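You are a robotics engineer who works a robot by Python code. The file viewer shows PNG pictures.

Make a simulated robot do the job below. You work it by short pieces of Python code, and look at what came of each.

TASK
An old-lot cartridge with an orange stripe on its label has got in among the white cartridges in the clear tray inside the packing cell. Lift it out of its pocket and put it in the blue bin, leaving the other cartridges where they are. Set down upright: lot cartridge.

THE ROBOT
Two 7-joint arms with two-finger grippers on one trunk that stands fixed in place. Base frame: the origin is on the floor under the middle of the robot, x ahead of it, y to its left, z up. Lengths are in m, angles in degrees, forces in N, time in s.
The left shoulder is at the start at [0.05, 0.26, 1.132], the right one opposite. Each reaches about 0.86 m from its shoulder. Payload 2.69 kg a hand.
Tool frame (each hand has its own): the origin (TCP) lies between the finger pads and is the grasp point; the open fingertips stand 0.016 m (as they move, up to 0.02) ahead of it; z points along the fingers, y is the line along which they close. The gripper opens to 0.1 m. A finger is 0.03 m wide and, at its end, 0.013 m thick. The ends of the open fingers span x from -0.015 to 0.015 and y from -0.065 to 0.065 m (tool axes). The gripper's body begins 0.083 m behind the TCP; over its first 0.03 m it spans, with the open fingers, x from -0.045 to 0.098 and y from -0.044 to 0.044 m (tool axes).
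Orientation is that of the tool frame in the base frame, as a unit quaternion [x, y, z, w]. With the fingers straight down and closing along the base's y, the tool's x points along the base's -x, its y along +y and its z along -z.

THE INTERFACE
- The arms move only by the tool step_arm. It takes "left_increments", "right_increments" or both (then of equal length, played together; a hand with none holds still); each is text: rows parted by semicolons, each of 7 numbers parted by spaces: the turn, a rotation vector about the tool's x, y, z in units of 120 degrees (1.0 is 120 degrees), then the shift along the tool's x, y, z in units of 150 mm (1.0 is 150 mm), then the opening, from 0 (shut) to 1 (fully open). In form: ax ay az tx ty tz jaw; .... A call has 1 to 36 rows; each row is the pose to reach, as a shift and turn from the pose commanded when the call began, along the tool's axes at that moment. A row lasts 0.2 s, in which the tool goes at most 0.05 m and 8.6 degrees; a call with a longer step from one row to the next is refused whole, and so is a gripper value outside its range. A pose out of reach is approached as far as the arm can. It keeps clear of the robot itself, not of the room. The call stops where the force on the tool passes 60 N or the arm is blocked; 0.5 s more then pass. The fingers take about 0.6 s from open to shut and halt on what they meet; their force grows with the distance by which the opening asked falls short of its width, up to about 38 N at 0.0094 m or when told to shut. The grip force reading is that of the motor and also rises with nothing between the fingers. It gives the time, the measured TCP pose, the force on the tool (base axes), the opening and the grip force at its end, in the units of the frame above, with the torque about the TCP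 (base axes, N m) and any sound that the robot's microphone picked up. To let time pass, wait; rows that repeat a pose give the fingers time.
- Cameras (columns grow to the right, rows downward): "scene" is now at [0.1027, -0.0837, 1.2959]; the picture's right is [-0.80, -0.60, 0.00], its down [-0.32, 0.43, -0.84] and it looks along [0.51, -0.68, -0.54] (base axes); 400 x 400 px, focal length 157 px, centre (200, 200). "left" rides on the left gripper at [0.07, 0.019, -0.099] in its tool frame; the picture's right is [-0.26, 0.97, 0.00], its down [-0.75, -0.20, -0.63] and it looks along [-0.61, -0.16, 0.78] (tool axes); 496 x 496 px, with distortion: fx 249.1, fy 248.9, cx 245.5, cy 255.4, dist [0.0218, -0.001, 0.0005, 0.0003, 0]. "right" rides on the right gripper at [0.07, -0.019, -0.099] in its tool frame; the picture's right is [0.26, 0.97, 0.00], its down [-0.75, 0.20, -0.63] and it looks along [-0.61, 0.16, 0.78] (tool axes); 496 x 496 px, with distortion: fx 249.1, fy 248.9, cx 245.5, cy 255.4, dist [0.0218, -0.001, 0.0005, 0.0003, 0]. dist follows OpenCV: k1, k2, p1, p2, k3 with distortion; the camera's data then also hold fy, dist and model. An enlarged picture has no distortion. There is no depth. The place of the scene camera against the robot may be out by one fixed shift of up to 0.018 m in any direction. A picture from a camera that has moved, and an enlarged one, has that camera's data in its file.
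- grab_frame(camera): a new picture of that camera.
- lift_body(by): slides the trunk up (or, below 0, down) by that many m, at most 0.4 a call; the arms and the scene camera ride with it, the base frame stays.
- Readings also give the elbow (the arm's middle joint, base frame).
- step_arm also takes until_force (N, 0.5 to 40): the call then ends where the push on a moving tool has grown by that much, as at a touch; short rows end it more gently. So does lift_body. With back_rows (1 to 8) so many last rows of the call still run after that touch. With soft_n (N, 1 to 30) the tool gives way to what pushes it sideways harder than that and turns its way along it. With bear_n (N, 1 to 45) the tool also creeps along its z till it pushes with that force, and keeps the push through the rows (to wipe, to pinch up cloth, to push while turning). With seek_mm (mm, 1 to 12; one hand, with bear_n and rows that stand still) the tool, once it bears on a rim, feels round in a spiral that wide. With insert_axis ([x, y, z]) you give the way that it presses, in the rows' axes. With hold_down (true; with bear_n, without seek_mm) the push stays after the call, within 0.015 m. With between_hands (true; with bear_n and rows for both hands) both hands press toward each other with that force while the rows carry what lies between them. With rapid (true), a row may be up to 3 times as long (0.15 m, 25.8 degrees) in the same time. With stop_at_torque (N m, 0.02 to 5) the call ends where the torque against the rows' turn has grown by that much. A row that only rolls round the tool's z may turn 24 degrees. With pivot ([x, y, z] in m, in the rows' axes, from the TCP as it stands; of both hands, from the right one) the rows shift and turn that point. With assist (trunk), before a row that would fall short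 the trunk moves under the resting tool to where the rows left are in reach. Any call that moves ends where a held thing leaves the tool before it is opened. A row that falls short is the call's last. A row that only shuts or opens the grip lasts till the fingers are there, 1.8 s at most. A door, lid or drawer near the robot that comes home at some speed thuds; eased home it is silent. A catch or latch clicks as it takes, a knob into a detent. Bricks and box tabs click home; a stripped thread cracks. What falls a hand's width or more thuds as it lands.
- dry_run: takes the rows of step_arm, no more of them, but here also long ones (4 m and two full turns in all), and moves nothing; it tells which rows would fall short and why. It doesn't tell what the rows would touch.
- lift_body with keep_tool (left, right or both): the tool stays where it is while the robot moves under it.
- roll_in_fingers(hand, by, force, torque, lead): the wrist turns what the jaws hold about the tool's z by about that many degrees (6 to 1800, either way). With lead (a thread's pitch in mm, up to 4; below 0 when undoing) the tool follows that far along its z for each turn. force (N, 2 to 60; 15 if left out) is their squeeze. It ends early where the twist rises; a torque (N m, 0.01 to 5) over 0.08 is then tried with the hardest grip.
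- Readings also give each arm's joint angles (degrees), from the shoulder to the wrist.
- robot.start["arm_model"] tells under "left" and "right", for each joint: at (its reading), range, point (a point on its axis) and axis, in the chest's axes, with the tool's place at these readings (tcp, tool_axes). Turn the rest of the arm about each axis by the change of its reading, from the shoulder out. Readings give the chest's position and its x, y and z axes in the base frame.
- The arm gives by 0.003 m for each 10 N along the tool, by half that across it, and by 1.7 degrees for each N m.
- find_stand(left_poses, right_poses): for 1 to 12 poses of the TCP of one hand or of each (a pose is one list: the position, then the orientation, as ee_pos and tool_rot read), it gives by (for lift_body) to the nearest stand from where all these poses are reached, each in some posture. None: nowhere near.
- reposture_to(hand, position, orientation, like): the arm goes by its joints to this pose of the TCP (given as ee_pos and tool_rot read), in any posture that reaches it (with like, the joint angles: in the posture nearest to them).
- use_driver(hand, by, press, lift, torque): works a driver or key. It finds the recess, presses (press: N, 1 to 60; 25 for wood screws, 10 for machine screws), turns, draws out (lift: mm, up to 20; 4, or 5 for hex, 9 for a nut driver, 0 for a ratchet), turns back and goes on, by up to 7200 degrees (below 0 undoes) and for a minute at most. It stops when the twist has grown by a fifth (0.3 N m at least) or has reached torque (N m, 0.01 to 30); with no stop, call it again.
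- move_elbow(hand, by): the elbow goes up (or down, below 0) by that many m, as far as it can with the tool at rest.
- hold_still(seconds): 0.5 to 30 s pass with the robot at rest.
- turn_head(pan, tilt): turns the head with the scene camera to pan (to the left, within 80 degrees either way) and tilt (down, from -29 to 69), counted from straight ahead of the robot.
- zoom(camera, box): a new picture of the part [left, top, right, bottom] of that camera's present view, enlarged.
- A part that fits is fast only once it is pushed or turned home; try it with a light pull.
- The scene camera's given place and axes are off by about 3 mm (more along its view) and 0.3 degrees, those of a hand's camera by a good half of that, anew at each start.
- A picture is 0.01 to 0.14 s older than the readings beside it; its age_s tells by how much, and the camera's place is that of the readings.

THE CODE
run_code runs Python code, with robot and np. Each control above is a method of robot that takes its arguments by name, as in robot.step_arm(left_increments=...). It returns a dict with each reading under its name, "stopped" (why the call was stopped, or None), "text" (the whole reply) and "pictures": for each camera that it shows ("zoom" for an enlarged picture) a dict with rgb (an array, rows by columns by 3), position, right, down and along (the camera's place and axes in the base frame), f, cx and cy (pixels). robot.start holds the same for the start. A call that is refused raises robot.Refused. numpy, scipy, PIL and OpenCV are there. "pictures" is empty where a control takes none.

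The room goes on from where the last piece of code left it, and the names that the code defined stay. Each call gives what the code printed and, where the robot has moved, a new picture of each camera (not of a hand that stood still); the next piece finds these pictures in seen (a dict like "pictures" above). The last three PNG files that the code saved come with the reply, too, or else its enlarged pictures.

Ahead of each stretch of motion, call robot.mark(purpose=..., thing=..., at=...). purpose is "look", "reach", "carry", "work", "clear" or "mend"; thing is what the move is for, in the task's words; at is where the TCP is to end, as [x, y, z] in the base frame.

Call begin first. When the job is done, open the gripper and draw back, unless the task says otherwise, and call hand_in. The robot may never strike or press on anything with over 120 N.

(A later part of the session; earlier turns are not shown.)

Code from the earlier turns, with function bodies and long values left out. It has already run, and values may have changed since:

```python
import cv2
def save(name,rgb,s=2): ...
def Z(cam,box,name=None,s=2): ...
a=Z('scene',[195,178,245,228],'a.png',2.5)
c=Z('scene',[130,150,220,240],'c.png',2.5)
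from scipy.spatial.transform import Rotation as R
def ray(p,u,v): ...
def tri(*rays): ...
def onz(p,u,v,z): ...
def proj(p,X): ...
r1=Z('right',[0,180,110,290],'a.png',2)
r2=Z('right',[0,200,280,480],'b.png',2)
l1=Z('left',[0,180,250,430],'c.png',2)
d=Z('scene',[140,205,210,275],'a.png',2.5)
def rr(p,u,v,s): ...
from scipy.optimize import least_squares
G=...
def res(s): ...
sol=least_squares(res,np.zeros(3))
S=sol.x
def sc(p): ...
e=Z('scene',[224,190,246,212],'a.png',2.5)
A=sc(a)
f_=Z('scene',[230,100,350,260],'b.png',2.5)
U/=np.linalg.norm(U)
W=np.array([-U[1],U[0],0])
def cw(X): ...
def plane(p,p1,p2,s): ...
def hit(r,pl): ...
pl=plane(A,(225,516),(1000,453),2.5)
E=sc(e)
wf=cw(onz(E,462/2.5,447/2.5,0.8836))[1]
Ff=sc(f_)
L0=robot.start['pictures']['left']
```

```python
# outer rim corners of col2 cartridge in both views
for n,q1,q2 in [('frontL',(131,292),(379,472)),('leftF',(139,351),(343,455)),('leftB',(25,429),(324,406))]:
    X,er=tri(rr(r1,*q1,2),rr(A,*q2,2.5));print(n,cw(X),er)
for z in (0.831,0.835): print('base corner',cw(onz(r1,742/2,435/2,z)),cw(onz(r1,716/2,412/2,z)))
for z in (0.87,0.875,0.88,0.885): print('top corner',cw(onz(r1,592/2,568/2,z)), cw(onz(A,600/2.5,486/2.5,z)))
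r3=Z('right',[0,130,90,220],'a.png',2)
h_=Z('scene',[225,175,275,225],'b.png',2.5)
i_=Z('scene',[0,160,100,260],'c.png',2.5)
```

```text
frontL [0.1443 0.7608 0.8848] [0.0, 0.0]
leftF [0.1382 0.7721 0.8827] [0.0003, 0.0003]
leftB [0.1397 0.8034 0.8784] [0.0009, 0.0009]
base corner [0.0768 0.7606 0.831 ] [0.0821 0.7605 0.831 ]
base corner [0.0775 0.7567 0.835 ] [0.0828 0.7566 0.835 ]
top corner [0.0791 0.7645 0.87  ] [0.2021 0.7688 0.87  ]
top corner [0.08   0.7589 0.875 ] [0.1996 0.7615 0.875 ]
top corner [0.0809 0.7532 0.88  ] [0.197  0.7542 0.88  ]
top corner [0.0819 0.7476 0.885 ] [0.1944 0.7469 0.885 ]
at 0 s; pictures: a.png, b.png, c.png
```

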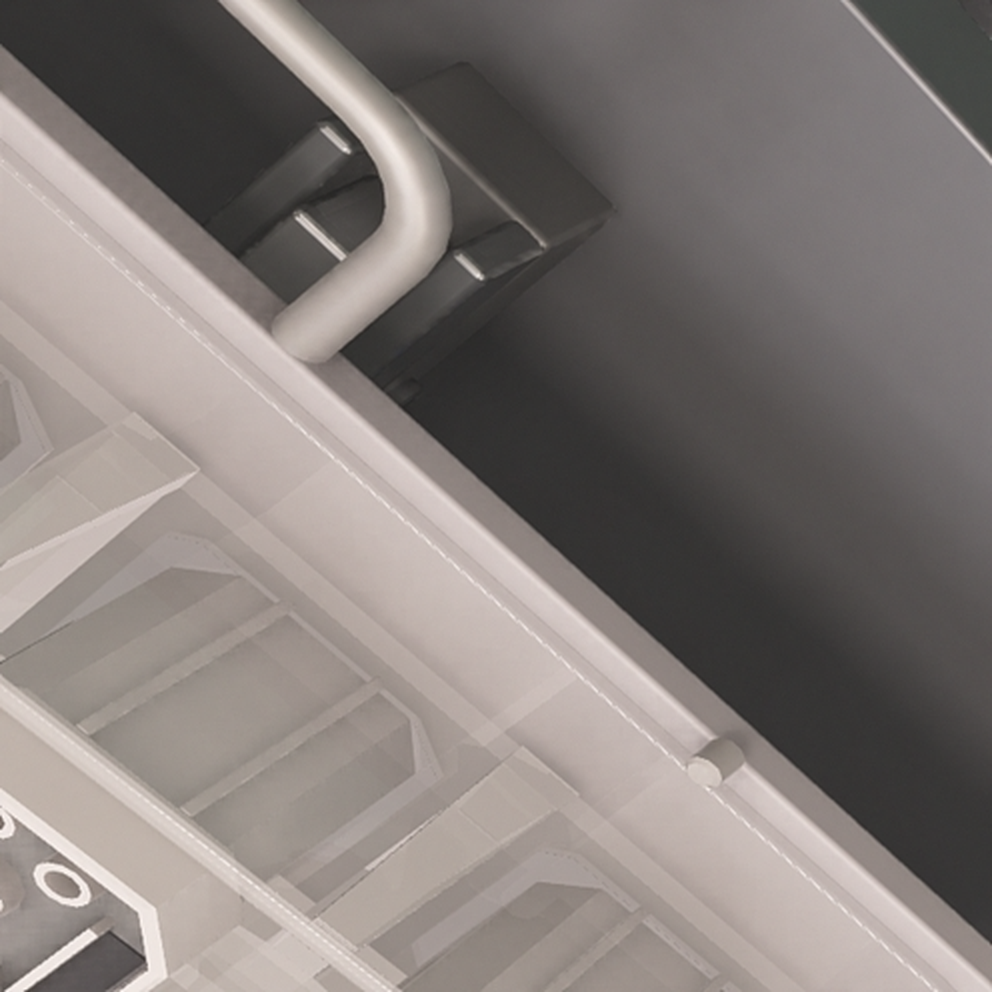

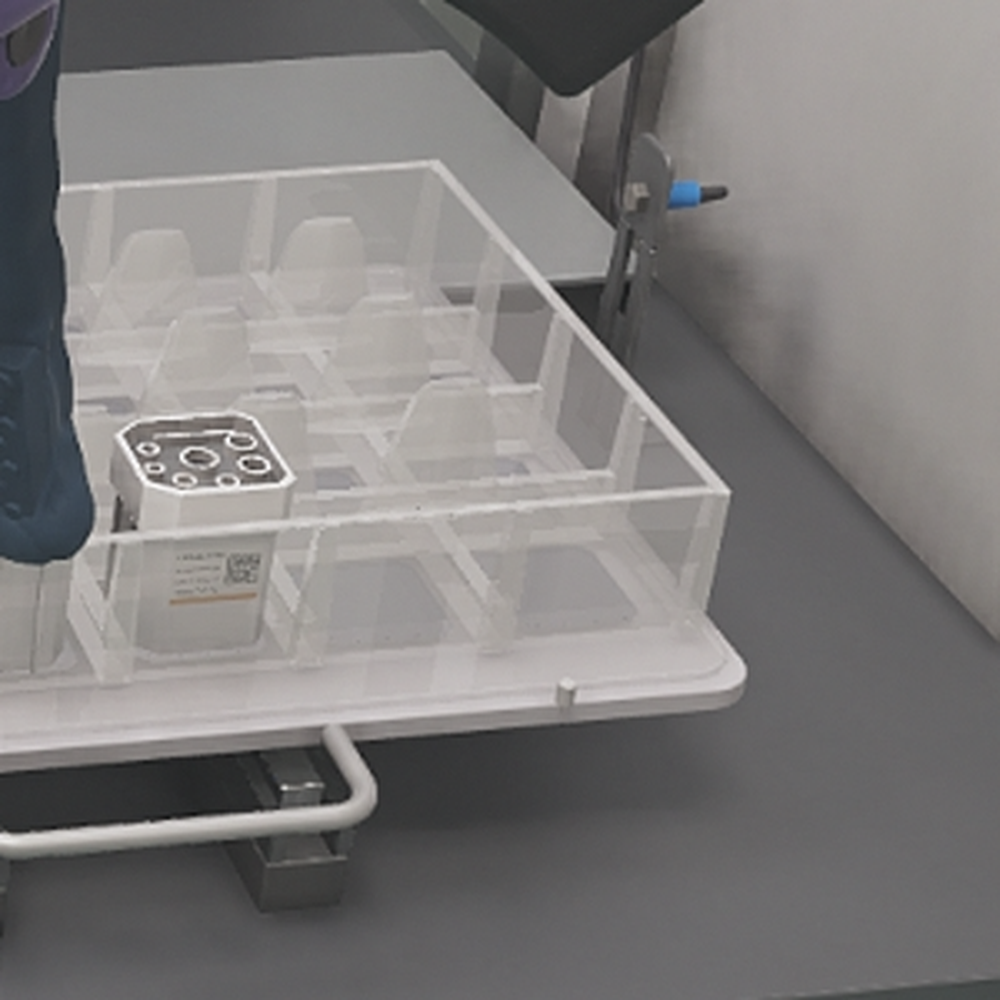

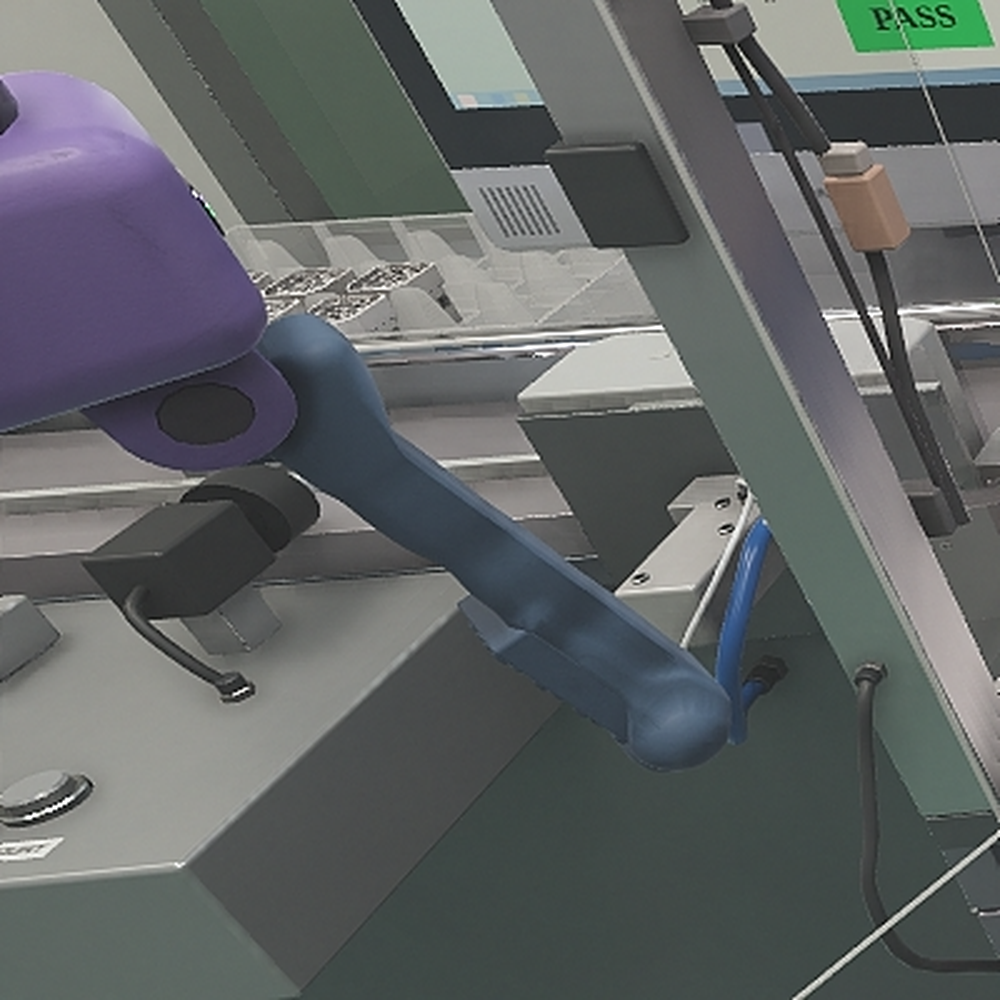

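```python
def Rz(yaw): return R.from_euler('z',yaw,degrees=True)*R.from_quat([0,1,0,0])
cmd={'p':np.array(robot.start['right_ee_pos']),'R':R.from_quat(robot.start['right_tool_rot']),'j':1.0}
def rows(poses):
    out=[]
    for p,Rr,j in poses:
        rv=(cmd['R'].inv()*Rr).as_rotvec(degrees=True)/120
        t=cmd['R'].inv().apply(np.array(p)-cmd['p'])/0.15
        out.append(' '.join(f'{x:.5f}' for x in [*rv,*t,j]))
    return '; '.join(out)
def ease(n): 
    t=np.arange(1,n+1)/n; return t*t*(3-2*t)
def line(p1,R1,j1,n):
    p0,R0,j0=cmd['p'],cmd['R'],cmd['j']; rv=(R0.inv()*R1).as_rotvec()
    return [(p0+(np.array(p1)-p0)*s,R0*R.from_rotvec(rv*s),j0+(j1-j0)*s) for s in ease(n)]
def show(r):
    for k in ('stopped','time','right_ee_pos','right_tool_rot','right_contact_force','right_moment','right_gripper_width','right_gripper_force','right_joint angles','right_elbow','chest position'): print(k,r.get(k))
    print('cell',cw(np.array(r['right_ee_pos'])))
    for l in r['text'].splitlines():
        if 'sound' in l.lower() or 'heard' in l.lower(): print(l)
def go(poses,**kw):
    r=robot.step_arm(right_increments=rows(poses),**kw)
    cmd['p'],cmd['R'],cmd['j']=np.array(poses[-1][0]),poses[-1][1],poses[-1][2]
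    if r['stopped']:
        cmd['p']=np.array(r['right_ee_pos'])
    show(r); return r
def wc(u,w,z): return U*u+W*w+np.array([0,0,z])
yaw0=np.degrees(np.arctan2(W[1],W[0]));print(yaw0)
H=wc(0.259,0.7825,0.945);print(H)
p0=cmd['p'];ctrl=H+np.array([0,0,0.10])
P=[]
for s in ease(14):
    P.append(((1-s)**2*p0+2*s*(1-s)*ctrl*0.75+2*s*(1-s)*p0*0.25+s*s*H,Rz(yaw0*s),1+(0.43-1)*s))
print([round(float(np.linalg.norm(P[i][0]-(P[i-1][0] if i else p0))),3) for i in range(len(P))])
print(robot.dry_run(right_increments=rows(P))['text'])
B=np.array([0.655,-0.543,0.875])
for yw in (yaw0,-29.5):
    print(robot.dry_run(right_increments=rows([(H,Rz(yaw0),.4),(H+[0,0,0.1],Rz(yaw0),.4),(B+[0,0,0.17],Rz(yw),.4),(B,Rz(yw),.4)]))['text'])
```

```text
-44.67584063261546
[ 0.3743 -0.7343  0.945 ]
[0.008, 0.022, 0.032, 0.039, 0.043, 0.044, 0.042, 0.039, 0.035, 0.03, 0.024, 0.018, 0.011, 0.004]
every row is in reach
right hand would fall short: row 3, 4 (row 3: joint 4 at its end (1 is at the shoulder); short by 0.055 m and 0.0 degrees; no clear posture reaches the last pose from here; it does with the tool turned by [0.0, -30.0, 0.0] degrees about the base axes; with assist the robot looks for a place from which the rows are in reach)
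right hand would fall short: row 3, 4 (row 3: joint 7 at its end (1 is at the shoulder); short by 0.056 m and 2.0 degrees; no clear posture reaches the last pose from here; it does with the tool turned by [8.0, -29.0, 0.0] degrees about the base axes; with assist the robot looks for a place from which the rows are in reach)
at 0 s; pictures: scene
```

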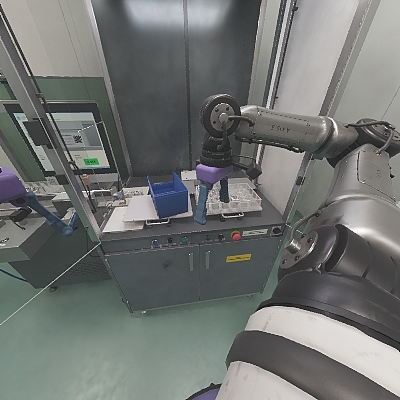

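```python
R0p=robot.start['pictures']['right']
def tool(X,p=None,Rr=None):
    p=cmd['p'] if p is None else p; Rr=cmd['R'] if Rr is None else Rr
    return Rr.inv().apply(X-p)
for x in (0.015,0.02,0.025,0.03):
    pl=(cmd['p']+cmd['R'].apply([x,0,0]),cmd['R'].apply([1,0,0]))
    print(x,[tool(hit(ray(R0p,*q),pl)) for q in [(113,381),(384,413),(120,345)]])
NL=np.array([0.599,-0.4278,0]);NR=np.array([0.5311,-0.5572,0]);FR=np.array([0.7238,-0.665,0]);FL=np.array([0.8001,-0.5428,0])
bx=(FR+FL-NR-NL);bx/=np.linalg.norm(bx);print(bx,np.degrees(np.arctan2(bx[1],bx[0])))
NM=(NL+NR)/2
for dd in (0.04,0.05,0.06):
  for yw in (yaw0,-37,-29.5):
    B=NM+bx*dd
    print(dd,yw,B,robot.dry_run(right_increments=rows([(H,Rz(yaw0),.4),(H+[0,0,-0.06],Rz(yaw0),.4),(H+[0,0,0.08],Rz(yaw0),.4),(B+[0,0,1.03],Rz(yw),.4),(B+[0,0,0.96],Rz(yw),.4),(B+[0,0,0.88],Rz(yw),.4)]))['text'][:150])
```

```text
0.015 [array([ 0.015 , -0.03  , -0.0757]), array([ 0.015 ,  0.0294, -0.0759]), array([ 0.015 , -0.0315, -0.0683])]
0.02 [array([ 0.02  , -0.0289, -0.0778]), array([ 0.02  ,  0.025 , -0.0779]), array([ 0.02  , -0.0303, -0.0711])]
0.025 [array([ 0.025 , -0.0278, -0.0798]), array([ 0.025 ,  0.0206, -0.08  ]), array([ 0.025 , -0.029 , -0.0738])]
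0.03 [array([ 0.03  , -0.0267, -0.0819]), array([ 0.03  ,  0.0162, -0.082 ]), array([ 0.03  , -0.0278, -0.0766])]
[ 0.8704 -0.4924  0.    ] -29.499854510520276
0.04 -44.67584063261546 [ 0.5999 -0.5122  0.    ] every row is in reach
0.04 -37 [ 0.5999 -0.5122  0.    ] every row is in reach
0.04 -29.5 [ 0.5999 -0.5122  0.    ] every row is in reach
0.05 -44.67584063261546 [ 0.6086 -0.5171  0.    ] every row is in reach
0.05 -37 [ 0.6086 -0.5171  0.    ] every row is in reach
0.05 -29.5 [ 0.6086 -0.5171  0.    ] every row is in reach
0.06 -44.67584063261546 [ 0.6173 -0.522   0.    ] every row is in reach
0.06 -37 [ 0.6173 -0.522   0.    ] every row is in reach
0.06 -29.5 [ 0.6173 -0.522   0.    ] every row is in reach
at 0 s; pictures: scene
```

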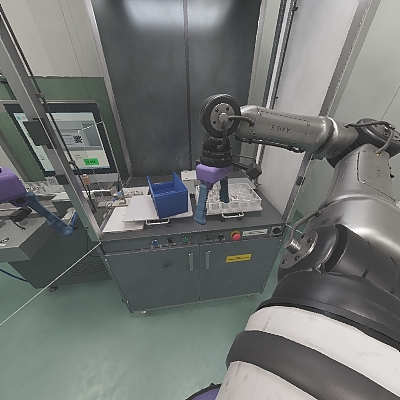

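```python
H=wc(0.2585,0.7825,0.93);ctrl=H+np.array([0,0,0.10])
P=[((1-s)**2*p0+2*s*(1-s)*(ctrl*0.8+p0*0.2)+s*s*H,Rz(yaw0*s),1+(0.43-1)*s) for s in ease(14)]
robot.mark(purpose='reach',thing='old-lot cartridge with the orange stripe',at=[float(x) for x in wc(0.2585,0.7825,0.884)])
r=go(P)
```

```text
stopped None
time 3.1
right_ee_pos [0.375, -0.733, 0.9283]
right_tool_rot [0.377, 0.926, 0.003, -0.002]
right_contact_force [-0.1, -0.8, -0.2]
right_moment [-0.01, 0.01, 0.01]
right_gripper_width 0.0428
right_gripper_force 0.0
right_joint angles [31.9, 81.5, -19.5, 62.6, -101.9, 97.9, -160.1]
right_elbow [0.0994, -0.5863, 1.0951]
chest position [0.0005, -0.0021, 1.1325]
cell [0.2576 0.782  0.9283]
at 3 s; pictures: scene, right
```

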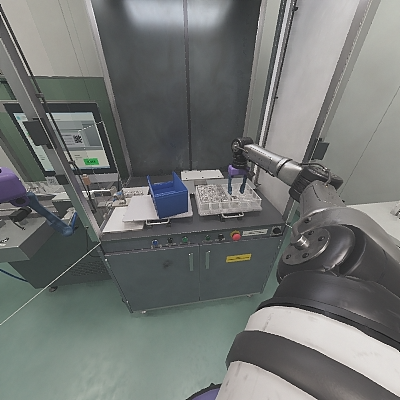

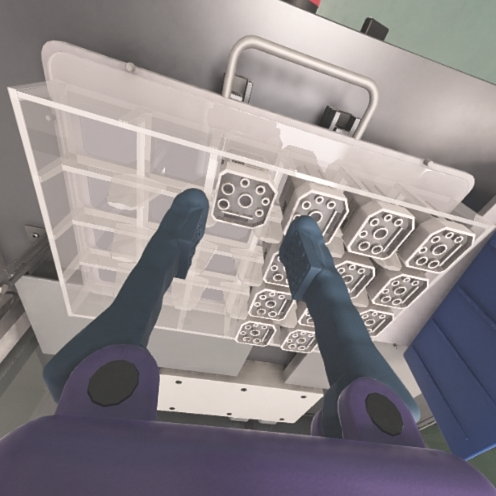

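```python
st=r
k1=Z('right',[170,130,350,310],'a.png',2)
k2=Z('scene',[214,172,254,212],'b.png',2.5)
k3=Z('scene',[192,165,262,235],'c.png',2.5)
print({k:(b if k!='rgb' else b.shape) for k,b in k1.items()})
print({k:(b if k!='rgb' else b.shape) for k,b in k2.items()})
```

```text
{'position': array([ 0.3124, -0.699 ,  1.0295]), 'right': array([0.4918, 0.8707, 0.0069]), 'down': array([ 0.6762, -0.3869,  0.6268]), 'along': array([ 0.5485, -0.3036, -0.779 ]), 'f': 688.4, 'cx': 208.2, 'cy': 345.0, 'age_s': 0.033, 'rgb': (496, 496, 3)}
{'position': array([ 0.103 , -0.0839,  1.2959]), 'right': array([-0.8005, -0.5994,  0.0001]), 'down': array([-0.3216,  0.4293, -0.844 ]), 'along': array([ 0.5058, -0.6756, -0.5364]), 'f': 1566.8, 'cx': -140.0, 'cy': 280.0, 'age_s': 0.027, 'rgb': (400, 400, 3)}
at 3 s; pictures: a.png, b.png, c.png
```

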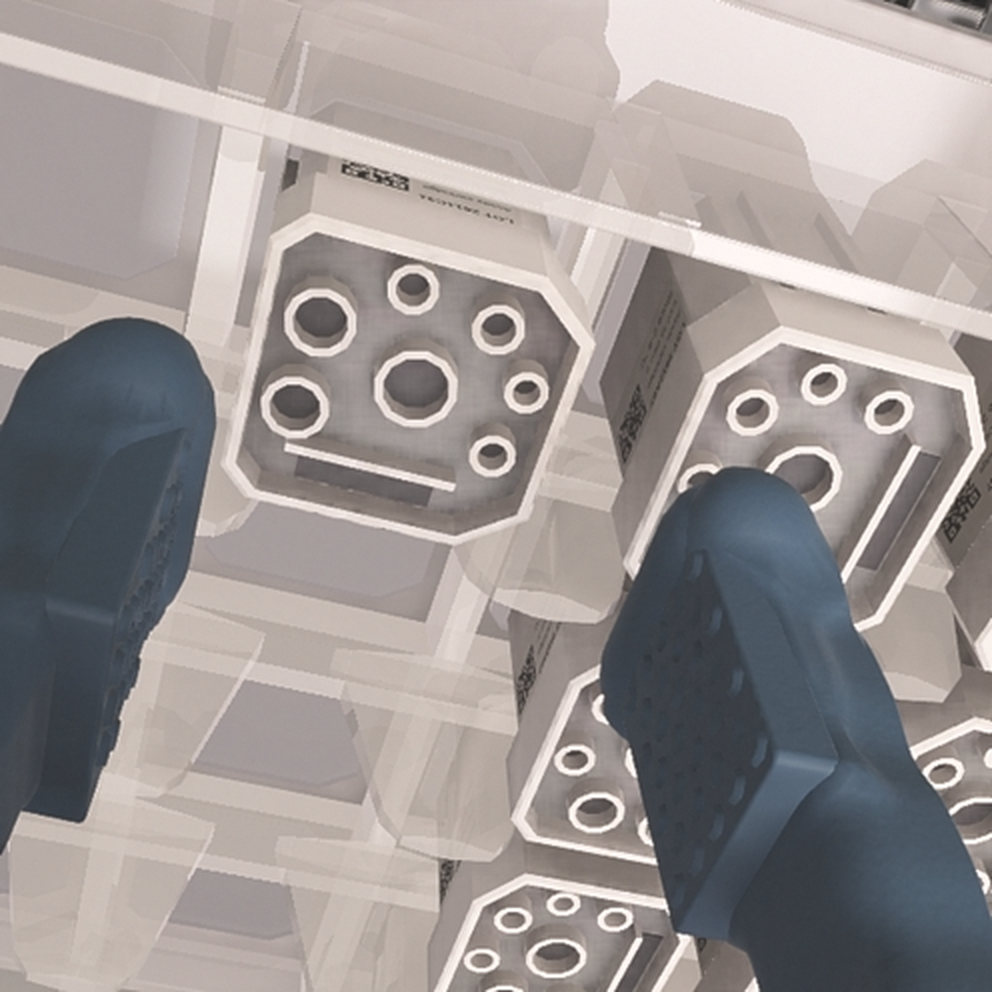

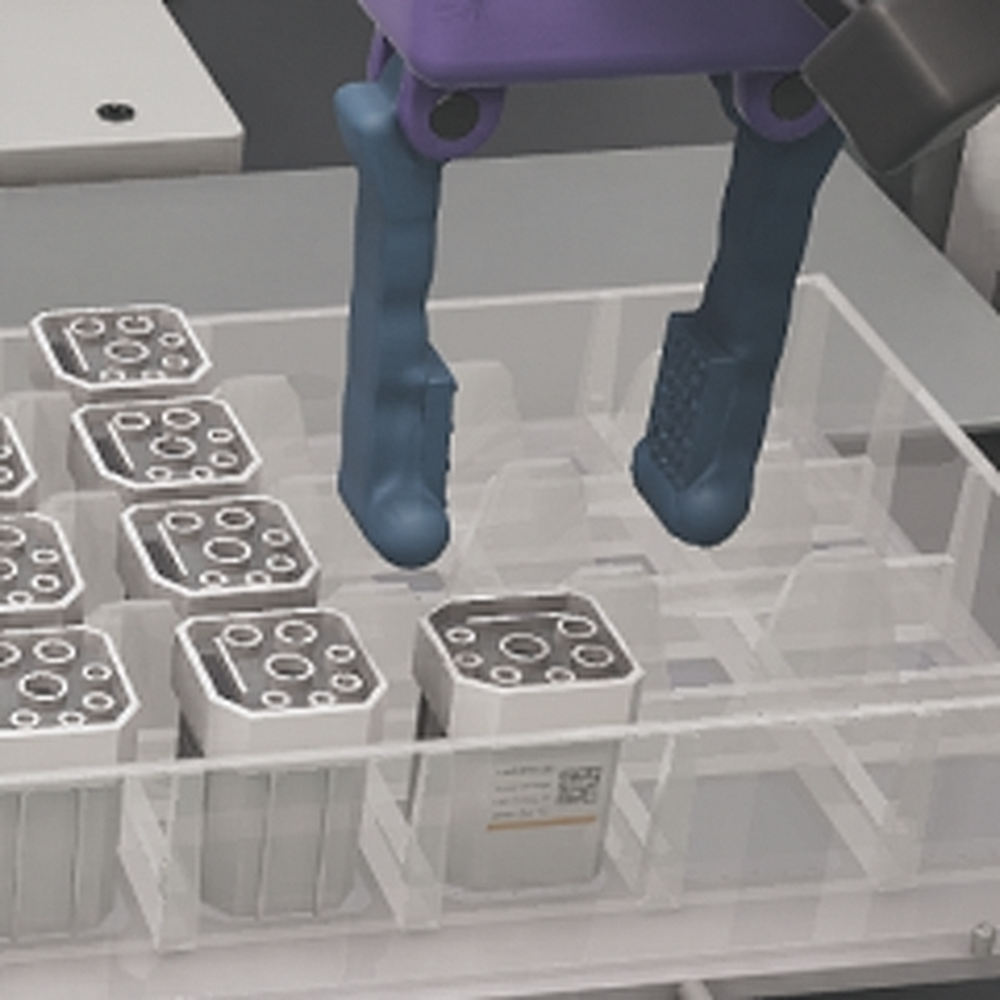

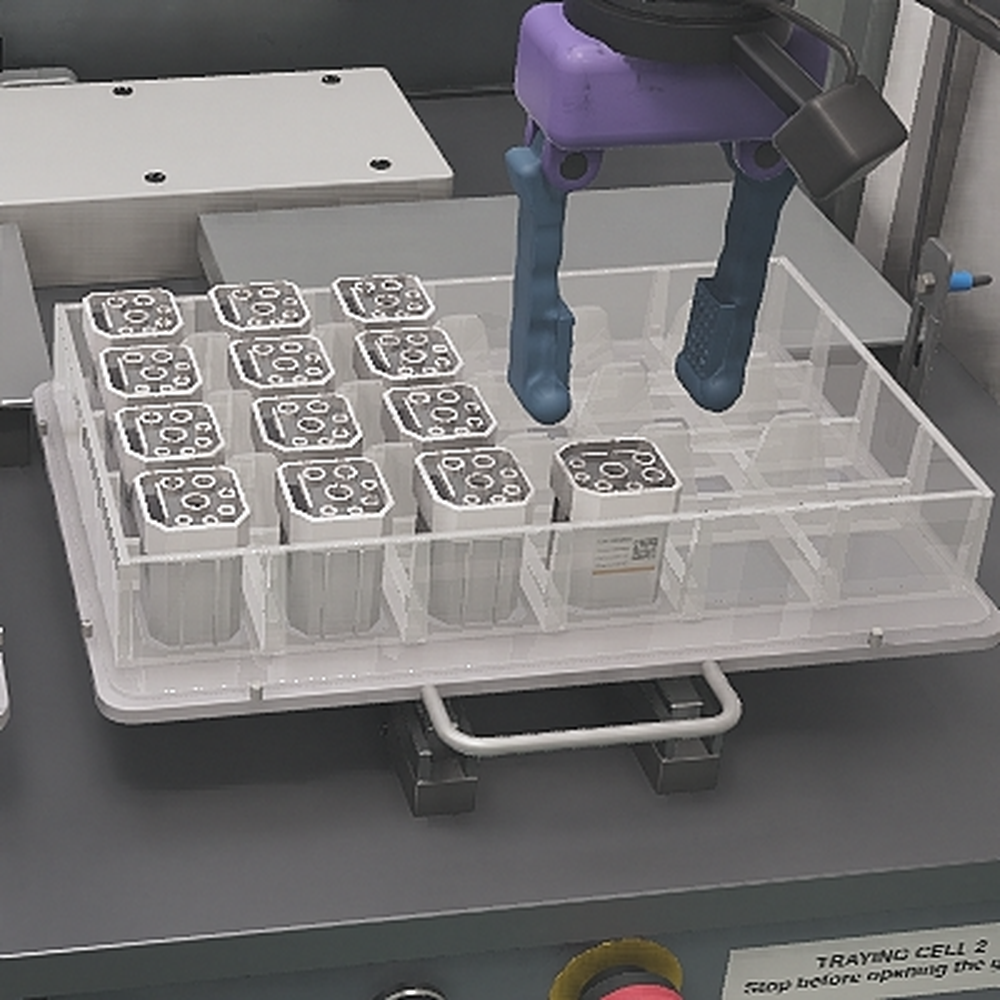

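```python
K2=sc(k2)
pm=np.array(st['right_ee_pos']);Rm=R.from_quat(st['right_tool_rot'])
print('tool axes in cell',[cw(Rm.apply(v)) for v in np.eye(3)])
for n,q1,q2 in [('hole',(415,389),(523,646)),('big1',(320,321),(592,655)),('big2',(295,407),(577,626)),('s1',(412,289),(559,676)),('s4',(492,456),(460,635)),
  ('n_s',(751,412),(346,681)),('n_s2',(823,384),(321,698)),('n_s3',(889,411),(277,698)),('n3hole',(556,958),(172,446)),
  ('padL',(771,757),(456,385)),('padR',(113,617),(703,365)),('tipL',(754,525),(407,524)),('tipR',(140,385),(705,505))]:
    X,er=tri(rr(k1,*q1,2),rr(K2,*q2,2.5));print(n,cw(X),er,tool(X,pm,Rm))
for z in (0.8836,):
  for n,q in dict(tFR=(312,213),tRF=(270,237),tRB=(221,462),tBR=(247,498),tBL=(457,545),tLB=(527,520),tLF=(594,346),tFL=(546,277),nRF=(705,377),nRB=(624,566),nFR=(782,325),nLF=(986,448),nLB=(881,620),rimo1=(100,63),rimi1=(100,88),rimo2=(800,258),rimi2=(800,285)).items():
    print(z,n,cw(onz(k1,q[0]/2,q[1]/2,z)))
pl=plane(K2,(0,783),(1000,700),2.5)
for q in [(100,75),(800,271)]: print('rim',cw(hit(rr(k1,*q,2),pl)))
Rr0=seen['right']
for n,q1,q2 in [('pivL',(384,413),(453,116)),('pivR',(113,381),(793,98))]:
    X,er=tri(ray(Rr0,*q1),rr(K2,*q2,2.5));print(n,cw(X),er,tool(X,pm,Rm))
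k4=Z('right',[225,190,315,280],'a.png',2)
k5=Z('right',[90,150,200,260],'b.png',2)
```

```text
tool axes in cell [array([ 0.0065, -1.    ,  0.006 ]), array([-1.    , -0.0065,  0.004 ]), array([-0.004, -0.006, -1.   ])]
hole [0.257  0.7851 0.8805] [0.0001, 0.0001] [-0.0034  0.0004  0.0477]
big1 [0.2696 0.7799 0.8804] [0.0003, 0.0003] [ 0.002  -0.0122  0.0478]
big2 [0.2702 0.791  0.8805] [0.0, 0.0] [-0.0092 -0.0129  0.0477]
s1 [0.2604 0.7735 0.8803] [0.0002, 0.0002] [ 0.0083 -0.003   0.048 ]
s4 [0.2457 0.7911 0.8806] [0.0001, 0.0001] [-0.0094  0.0116  0.0476]
n_s [0.2178 0.7772 0.8811] [0.0001, 0.0001] [0.0043 0.0396 0.0474]
n_s2 [0.2111 0.7716 0.8812] [0.0001, 0.0001] [0.0098 0.0464 0.0474]
n_s3 [0.2023 0.7725 0.8816] [0.0002, 0.0002] [0.0089 0.0552 0.047 ]
n3hole [0.2087 0.8759 0.8814] [0.0007, 0.0007] [-0.0945  0.0481  0.0465]
padL [0.2314 0.7752 0.9476] [0.0011, 0.0011] [ 0.0068  0.0263 -0.0191]
padR [0.2827 0.7788 0.9447] [0.0004, 0.0004] [ 0.0035 -0.025  -0.0164]
tipL [0.2261 0.7738 0.9169] [0.001, 0.001] [0.008  0.0315 0.0116]
tipR [0.2855 0.774  0.9166] [0.0004, 0.0004] [ 0.0082 -0.0279  0.0116]
0.8836 tFR [0.2734 0.7667 0.8836]
0.8836 tRF [0.2772 0.7704 0.8836]
0.8836 tRB [0.2775 0.7988 0.8836]
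0.8836 tBR [0.2735 0.8029 0.8836]
0.8836 tBL [0.2468 0.8028 0.8836]
0.8836 tLB [0.2395 0.797  0.8836]
0.8836 tLF [0.2393 0.7732 0.8836]
0.8836 tFL [0.2471 0.7669 0.8836]
0.8836 nRF [0.2256 0.7734 0.8836]
0.8836 nRB [0.2254 0.8004 0.8836]
0.8836 nFR [0.2197 0.7653 0.8836]
0.8836 nLF [0.1895 0.7733 0.8836]
0.8836 nLB [0.1899 0.7996 0.8836]
0.8836 rimo1 [0.297  0.7575 0.8836]
0.8836 rimi1 [0.2967 0.7599 0.8836]
0.8836 rimo2 [0.2211 0.7577 0.8836]
0.8836 rimi2 [0.2198 0.7605 0.8836]
rim [0.2981 0.7616 0.8742]
rim [0.2167 0.762  0.8739]
pivL [0.2243 0.7731 1.0037] [0.0011, 0.0011] [ 0.0092  0.0336 -0.0752]
pivR [0.2911 0.7785 1.0007] [0.0013, 0.0013] [ 0.0042 -0.0332 -0.0726]
at 3 s; pictures: a.png, b.png
```

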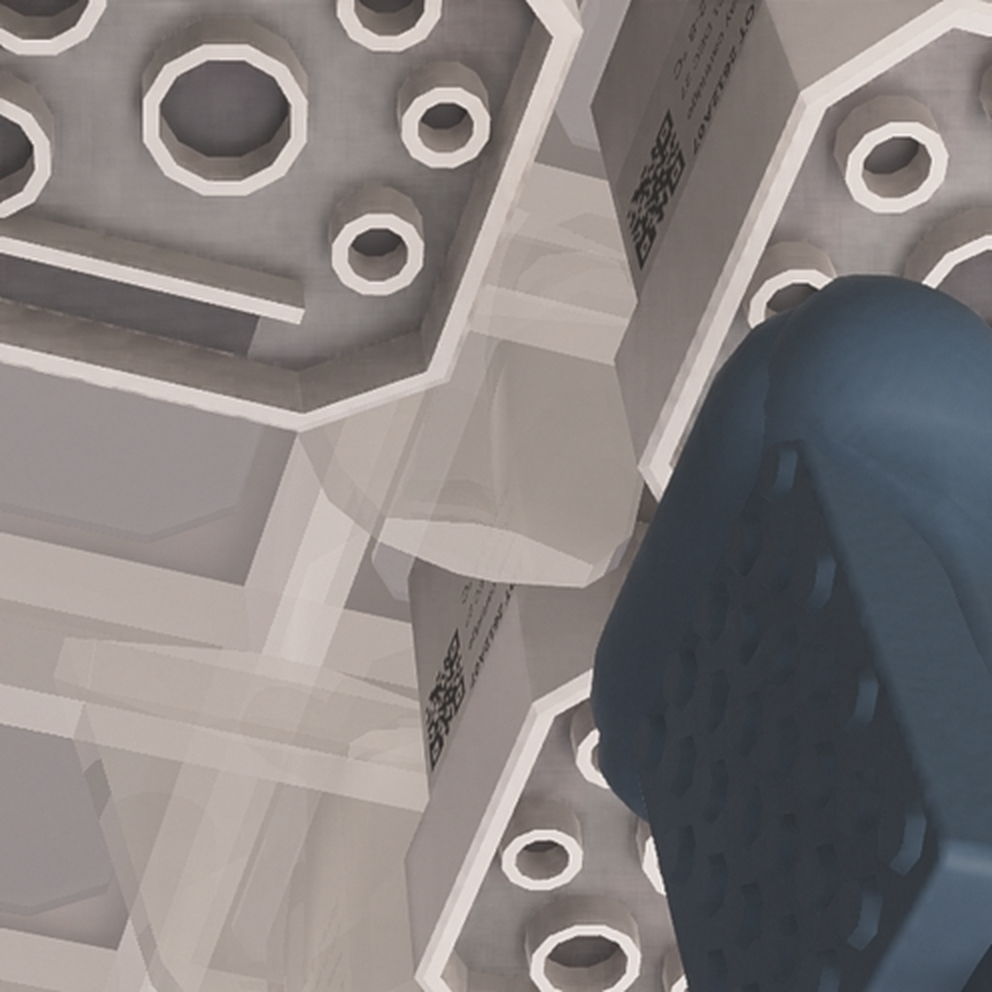

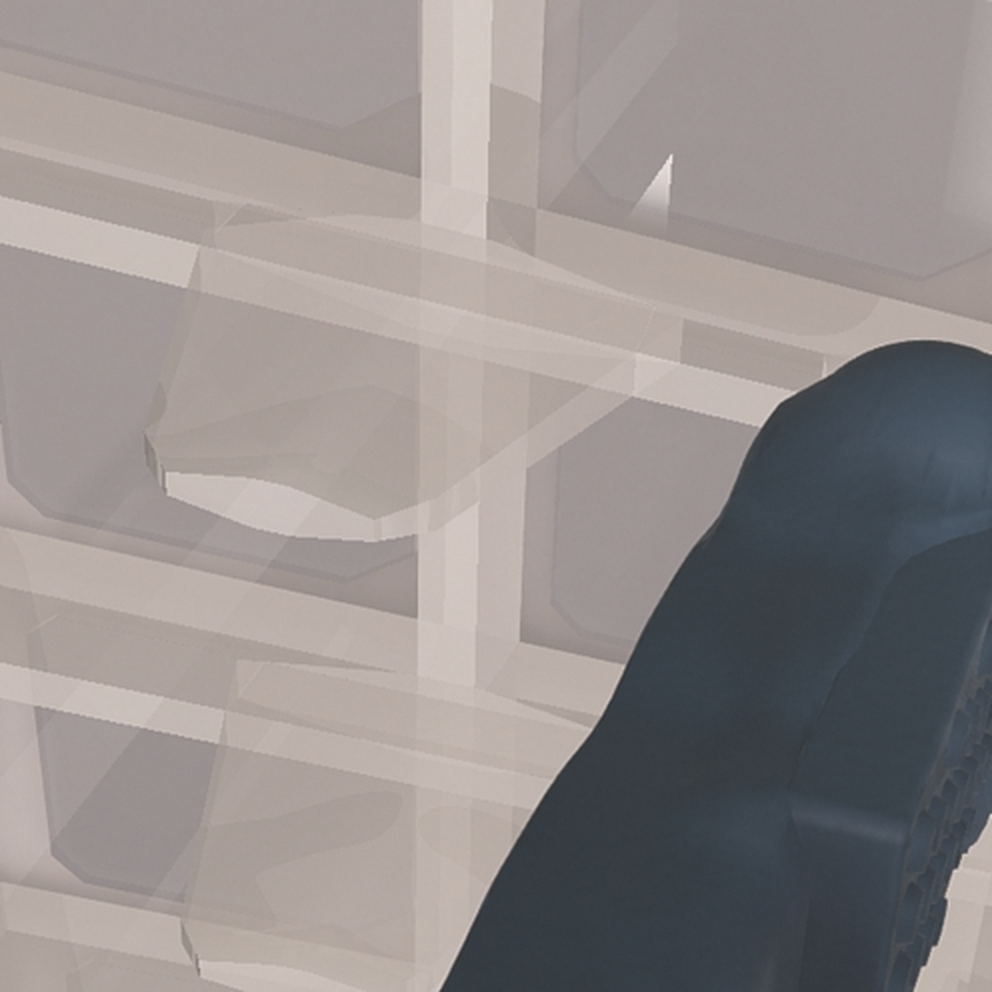

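```python
m1=Z('right',[70,340,160,430])
m2=Z('right',[340,370,430,460])
m3=Z('right',[345,180,485,320],'b.png',2)
im=np.hstack([m1['rgb'],m2['rgb']]);save('a.png',im,1)
def blob(p,seed,th):
    g=cv2.GaussianBlur(p['rgb'].astype(np.float32),(0,0),1.5)
    ref=g[seed[1]-3:seed[1]+4,seed[0]-3:seed[0]+4].mean((0,1))
    m=((g[...,2]-g[...,1])-(ref[2]-ref[1])<th).astype(np.uint8)
    n,l=cv2.connectedComponents(m); mm=l==l[seed[1],seed[0]]
    ys,xs=np.nonzero(mm);return xs.mean()+.5,ys.mean()+.5,len(xs)
print(blob(m1,(240,230),7),blob(m2,(245,240),7))
m4=Z('scene',[226,166,252,192],'c.png',2.5)
```

```text
(np.float64(237.60917809304905), np.float64(236.4258738210351), 50468) (np.float64(243.92878333494568), np.float64(243.9050820676534), 31011)
at 3 s; pictures: b.png, a.png, c.png
```

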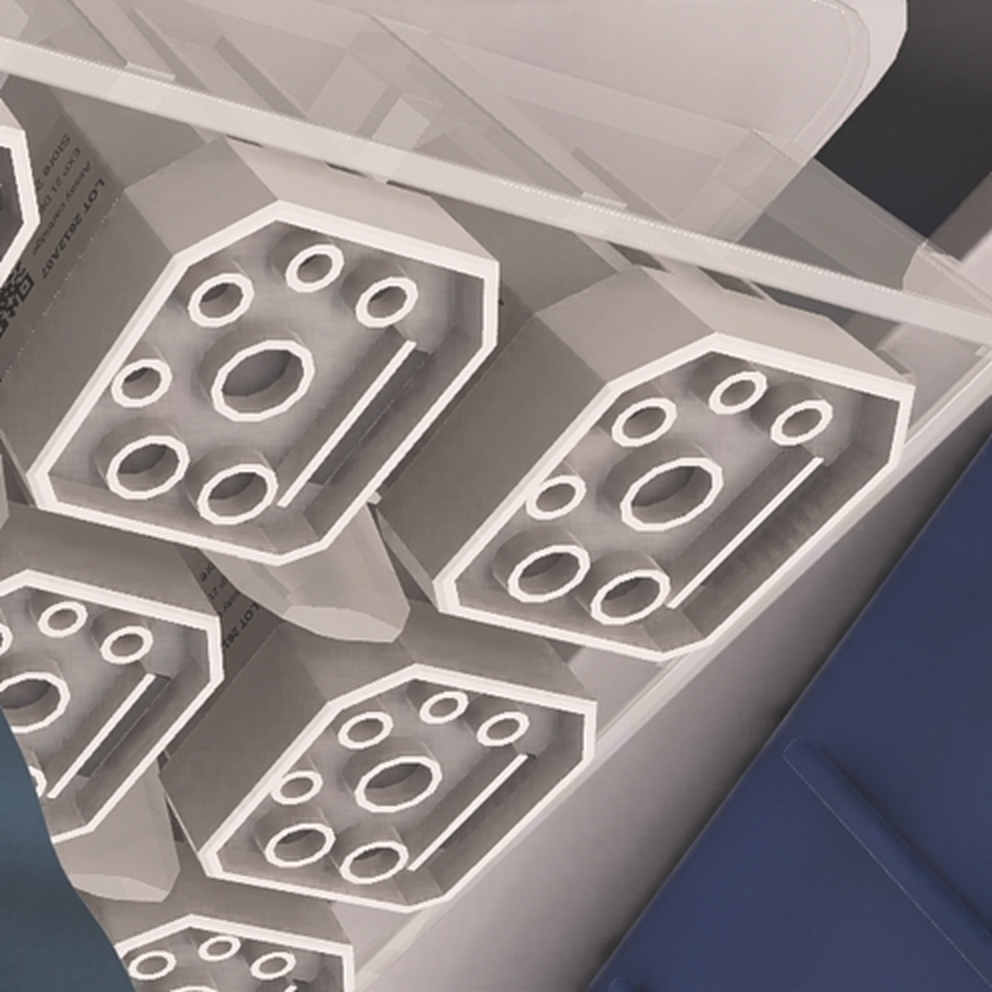

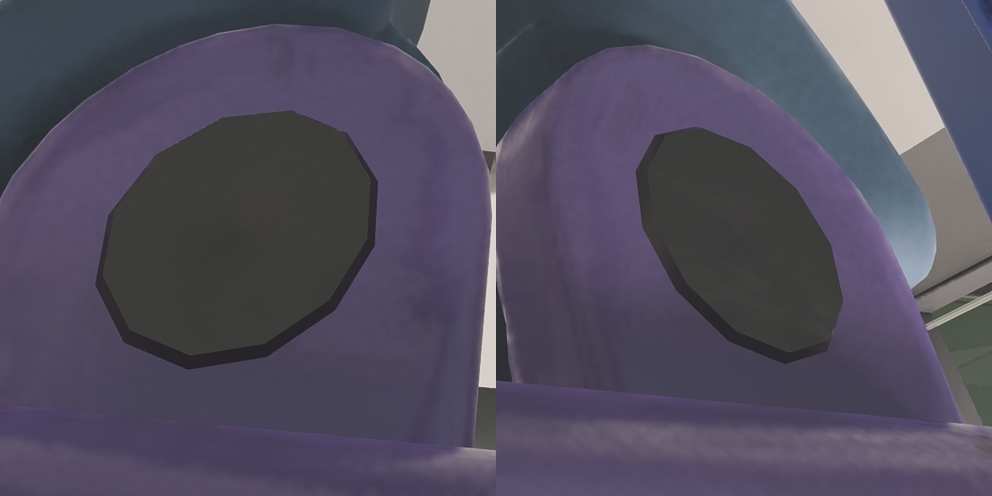

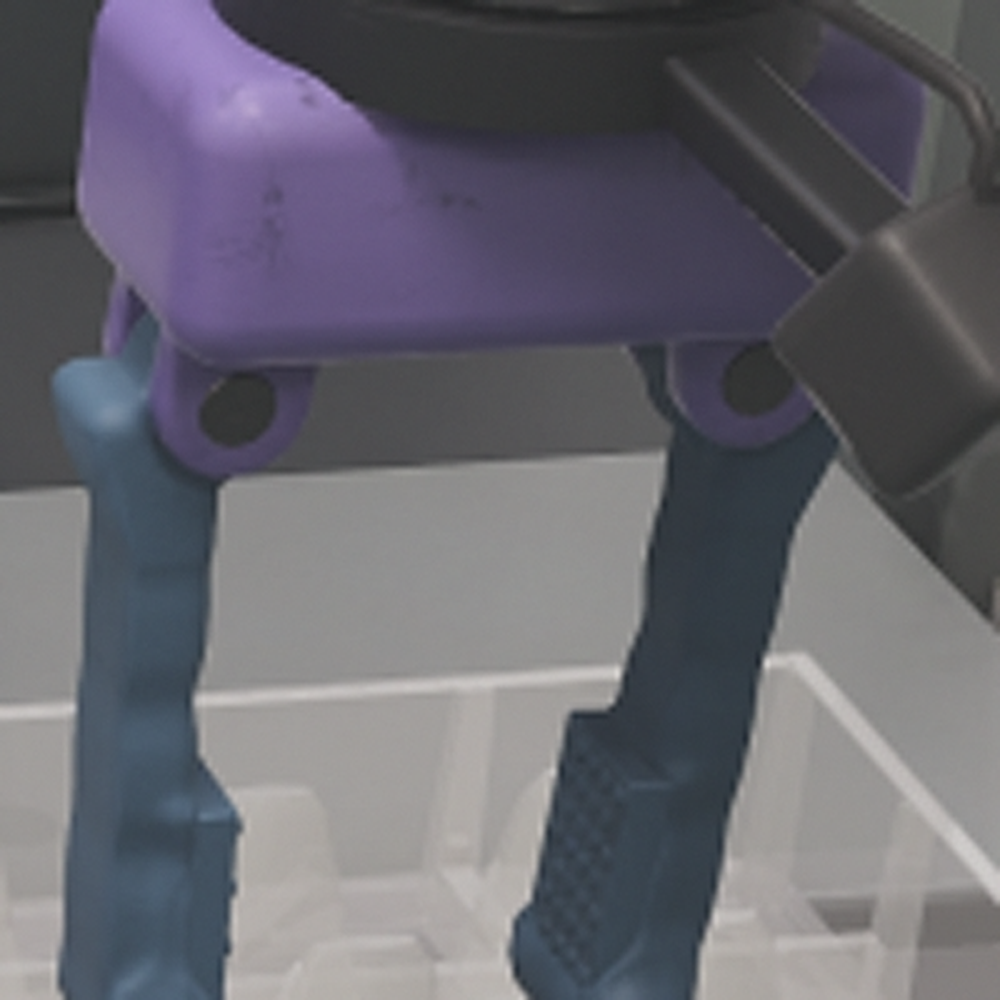

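```python
Rs=R.from_quat([0,1,0,0]);ps=np.array(robot.start['right_ee_pos'])
# obs: (camkey, ray)
def O(key,p,u,v,s): return (key,rr(p,u,v,s))
PTS={}
for k,(h,s_) in G.items():
    PTS[k]=[('R0' if abs(o[0]-0.215)<1e-3 else 'L',(o,d_)) for o,d_ in h]+[('S',s_)]
PTS['hole'].append(O('R1',m3,386,302,2))
PTS['c1']=[O('R0',r1,302,532,2),O('R1',m3,671,494,2),O('S',k3,196,501,2.5)]
PTS['c1a']=[O('R0',r1,384,529,2),O('R1',m3,801,423,2)]
PTS['c1b']=[O('R0',r1,289,595,2),O('R1',m3,630,597,2)]
PTS['c1r2']=[O('R0',r1,134,652,2),O('R1',m3,398,784,2),O('S',k3,175,434,2.5)]
for n,q1,q2 in [('thole',(415,389),(523,646)),('big1',(320,321),(592,655)),('big2',(295,407),(577,626)),('s1',(412,289),(559,676)),('s4',(492,456),(460,635)),('n_s',(751,412),(346,681)),('n_s2',(823,384),(321,698)),('n_s3',(889,411),(277,698)),('n3hole',(556,958),(172,446))]:
    PTS[n]=[O('R1',k1,*q1,2),O('S',k2,*q2,2.5)]
SYM={'piv':([O('R1',m2,247,239,1),O('S',m4,238,409,2.5)],[O('R1',m1,238,232,1),O('S',m4,760,379,2.5)]),
     'tip':([O('R1',k1,754,527,2),O('S',k2,407,524,2.5)],[O('R1',k1,140,381,2),O('S',k2,705,505,2.5)]),
     'pad':([O('R1',k1,771,757,2),O('S',m4,237,820,2.5)],[O('R1',k1,113,617,2),O('S',m4,628,785,2.5)])}
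def fix(key,ry,x):
    o,d_=ry
    if key=='S': return o+x[0:3],R.from_rotvec(x[3:6]).apply(d_)
    if key=='L': return o+x[12:15],R.from_rotvec(x[15:18]).apply(d_)
    Rt={'R0':Rs,'R1':Rm}[key] if isinstance(key,str) else key
    return o+Rt.apply(x[6:9]),R.from_rotvec(Rt.apply(x[9:12])).apply(d_)
def res(x,ret=False):
    out=[];Xs={}
    for k,obs in PTS.items():
        rays=[fix(a_,b_,x) for a_,b_ in obs];X,er=tri(*rays);Xs[k]=(X,er)
        sg=0.0007 if k in G else 0.0003
        for o,d_ in rays: out+=list(np.cross(X-o,d_)/sg)
    for i,(k,(Lo,Ro)) in enumerate(SYM.items()):
        t=x[18+3*i:21+3*i]
        for obs,sgn in ((Lo,1),(Ro,-1)):
            X=pm+Rm.apply(t*[1,sgn,1]);er=[]
            for a_,b_ in obs:
                o,d_=fix(a_,b_,x);out+=list(np.cross(X-o,d_)/(0.0002 if k=='piv' else 0.0005));er.append(round(np.linalg.norm(np.cross(X-o,d_)),4))
            Xs[k+str(sgn)]=(X,er)
    out+=list(x[0:3]/0.012)+list(x[3:6]/0.005)+list(x[6:9]/0.002)+list(x[9:12]/0.003)+list(x[12:15]/0.002)+list(x[15:18]/0.003)
    return Xs if ret else np.array(out)
x0=np.r_[S,np.zeros(15),0.015,0.03,-0.076,0.009,0.029,0.012,0.01,0.024,-0.018]
sol=least_squares(res,x0,x_scale=1e-3);XC=sol.x;print(XC.reshape(-1,3),sol.cost)
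Xs=res(XC,True)
for k,(X,er) in Xs.items(): print(k,cw(X),er)
def cal(p,key):
    q=dict(p)
    for n in ('right','down','along'): q['position'],q[n]=fix(key,(p['position'],np.array(p[n])),XC)
    return q
K1=cal(k1,'R1');K2=cal(k2,'S');zt=Xs['thole'][0][2]
for n,q in dict(tFR=(312,213),tRF=(270,237),tRB=(221,462),tBR=(247,498),tBL=(457,545),tLB=(527,520),tLF=(594,346),tFL=(546,277),nRF=(705,377),nRB=(624,566),nFR=(782,325),nLF=(986,448),nLB=(881,620)).items():
    print(n,cw(onz(K1,q[0]/2,q[1]/2,zt)))
pl=plane(K2,(0,783),(1000,700),2.5)
for q in [(100,75),(800,271)]: print('rim',cw(hit(rr(K1,*q,2),pl)))
X,er=tri(rr(cal(k5,'R1'),275,505,2),rr(K2,843,554,2.5));print('post',cw(X),er)
```

```text
[[ 0.0126 -0.0108 -0.003 ]
 [-0.0018  0.0022 -0.0002]
 [ 0.0021 -0.0001  0.0004]
 [ 0.0053  0.0003  0.0009]
 [-0.0001  0.0011  0.0005]
 [ 0.0021 -0.0004  0.0001]
 [ 0.0126  0.0321 -0.0763]
 [ 0.0115  0.0294  0.0096]
 [ 0.0103  0.0251 -0.0214]] 21.42902521813417
blue [-0.1448  0.6862  0.7252] [0.0004, 0.0004, 0.0003]
black [-0.0749  0.6859  0.7259] [0.0007, 0.0003, 0.0005]
green [-0.0043  0.6863  0.7236] [0.0002, 0.0006, 0.0008]
binNL [-0.1172  0.7295  0.9537] [0.0002, 0.0004, 0.0004]
binNLbot [-0.116   0.7344  0.8306] [0.0005, 0.0003, 0.0008]
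binNR [0.0242 0.7726 0.9518] [0.0002, 0.0002]
binFR [-0.0353  0.9883  0.9543] [0.0004, 0.0004]
binFL [-0.1773  0.9549  0.952 ] [0.0001, 0.0001]
pin [0.1245 0.7398 0.8332] [0.0002, 0.0002]
hole [0.154  0.7703 0.8825] [0.0003, 0.0003, 0.0001]
pinL [-0.0117  0.7401  0.8338] [0.0006, 0.0006]
c1 [0.1106 0.7827 0.8825] [0.0001, 0.0, 0.0001]
c1a [0.1047 0.7715 0.8826] [0.0002, 0.0002]
c1b [0.1047 0.7957 0.8826] [0.0, 0.0]
c1r2 [0.1107 0.8276 0.8828] [0.0003, 0.0001, 0.0003]
thole [0.2584 0.7815 0.8829] [0.0, 0.0]
big1 [0.2708 0.7763 0.883 ] [0.0, 0.0]
big2 [0.2714 0.7871 0.8832] [0.0001, 0.0001]
s1 [0.2618 0.7701 0.8827] [0.0, 0.0]
s4 [0.2472 0.7875 0.8829] [0.0, 0.0]
n_s [0.2195 0.7741 0.8828] [0.0, 0.0]
n_s2 [0.2129 0.7687 0.8828] [0.0001, 0.0001]
n_s3 [0.2041 0.7697 0.8831] [0.0, 0.0]
n3hole [0.2104 0.872  0.8831] [0.0, 0.0]
piv1 [0.2259 0.7697 1.0048] [np.float64(0.0001), np.float64(0.0)]
piv-1 [0.29   0.7701 1.0045] [np.float64(0.0001), np.float64(0.0001)]
tip1 [0.2282 0.7703 0.9189] [np.float64(0.0007), np.float64(0.0016)]
tip-1 [0.287  0.7707 0.9187] [np.float64(0.0009), np.float64(0.0005)]
pad1 [0.2326 0.7717 0.9499] [np.float64(0.0003), np.float64(0.0007)]
pad-1 [0.2829 0.7721 0.9497] [np.float64(0.0003), np.float64(0.0004)]
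tFR [0.2743 0.7646 0.8829]
tRF [0.2781 0.7683 0.8829]
tRB [0.2784 0.7968 0.8829]
tBR [0.2744 0.8009 0.8829]
tBL [0.2477 0.8007 0.8829]
tLB [0.2404 0.795  0.8829]
tLF [0.2402 0.7711 0.8829]
tFL [0.248  0.7648 0.8829]
nRF [0.2265 0.7713 0.8829]
nRB [0.2264 0.7982 0.8829]
nFR [0.2206 0.7632 0.8829]
nLF [0.1906 0.7711 0.8829]
nLB [0.1909 0.7974 0.8829]
rim [0.2987 0.7587 0.8761]
rim [0.2186 0.7592 0.8756]
post [0.3349 0.805  0.8843] [0.0004, 0.0004]
at 3 s; pictures: none, as the robot has not moved
```

```python
r=go(line(wc(0.2622,0.7825,0.908),Rz(yaw0),0.43,4))
k1=Z('right',[170,130,350,310],'a.png',2)
k2=Z('scene',[220,180,250,210],'b.png',2.5)
```

```text
stopped None
time 4.2
right_ee_pos [0.3721, -0.7373, 0.9075]
right_tool_rot [0.381, 0.925, 0.001, 0.002]
right_contact_force [1.0, -0.5, -0.5]
right_moment [-0.01, -0.01, 0.0]
right_gripper_width 0.0428
right_gripper_force 0.1
right_joint angles [26.7, 82.9, -20.0, 63.1, -98.7, 92.9, -159.5]
right_elbow [0.0884, -0.5859, 1.0965]
chest position [0.0003, -0.0019, 1.1325]
cell [0.2627 0.783  0.9075]
at 4 s; pictures: scene, right, a.png, b.png
```

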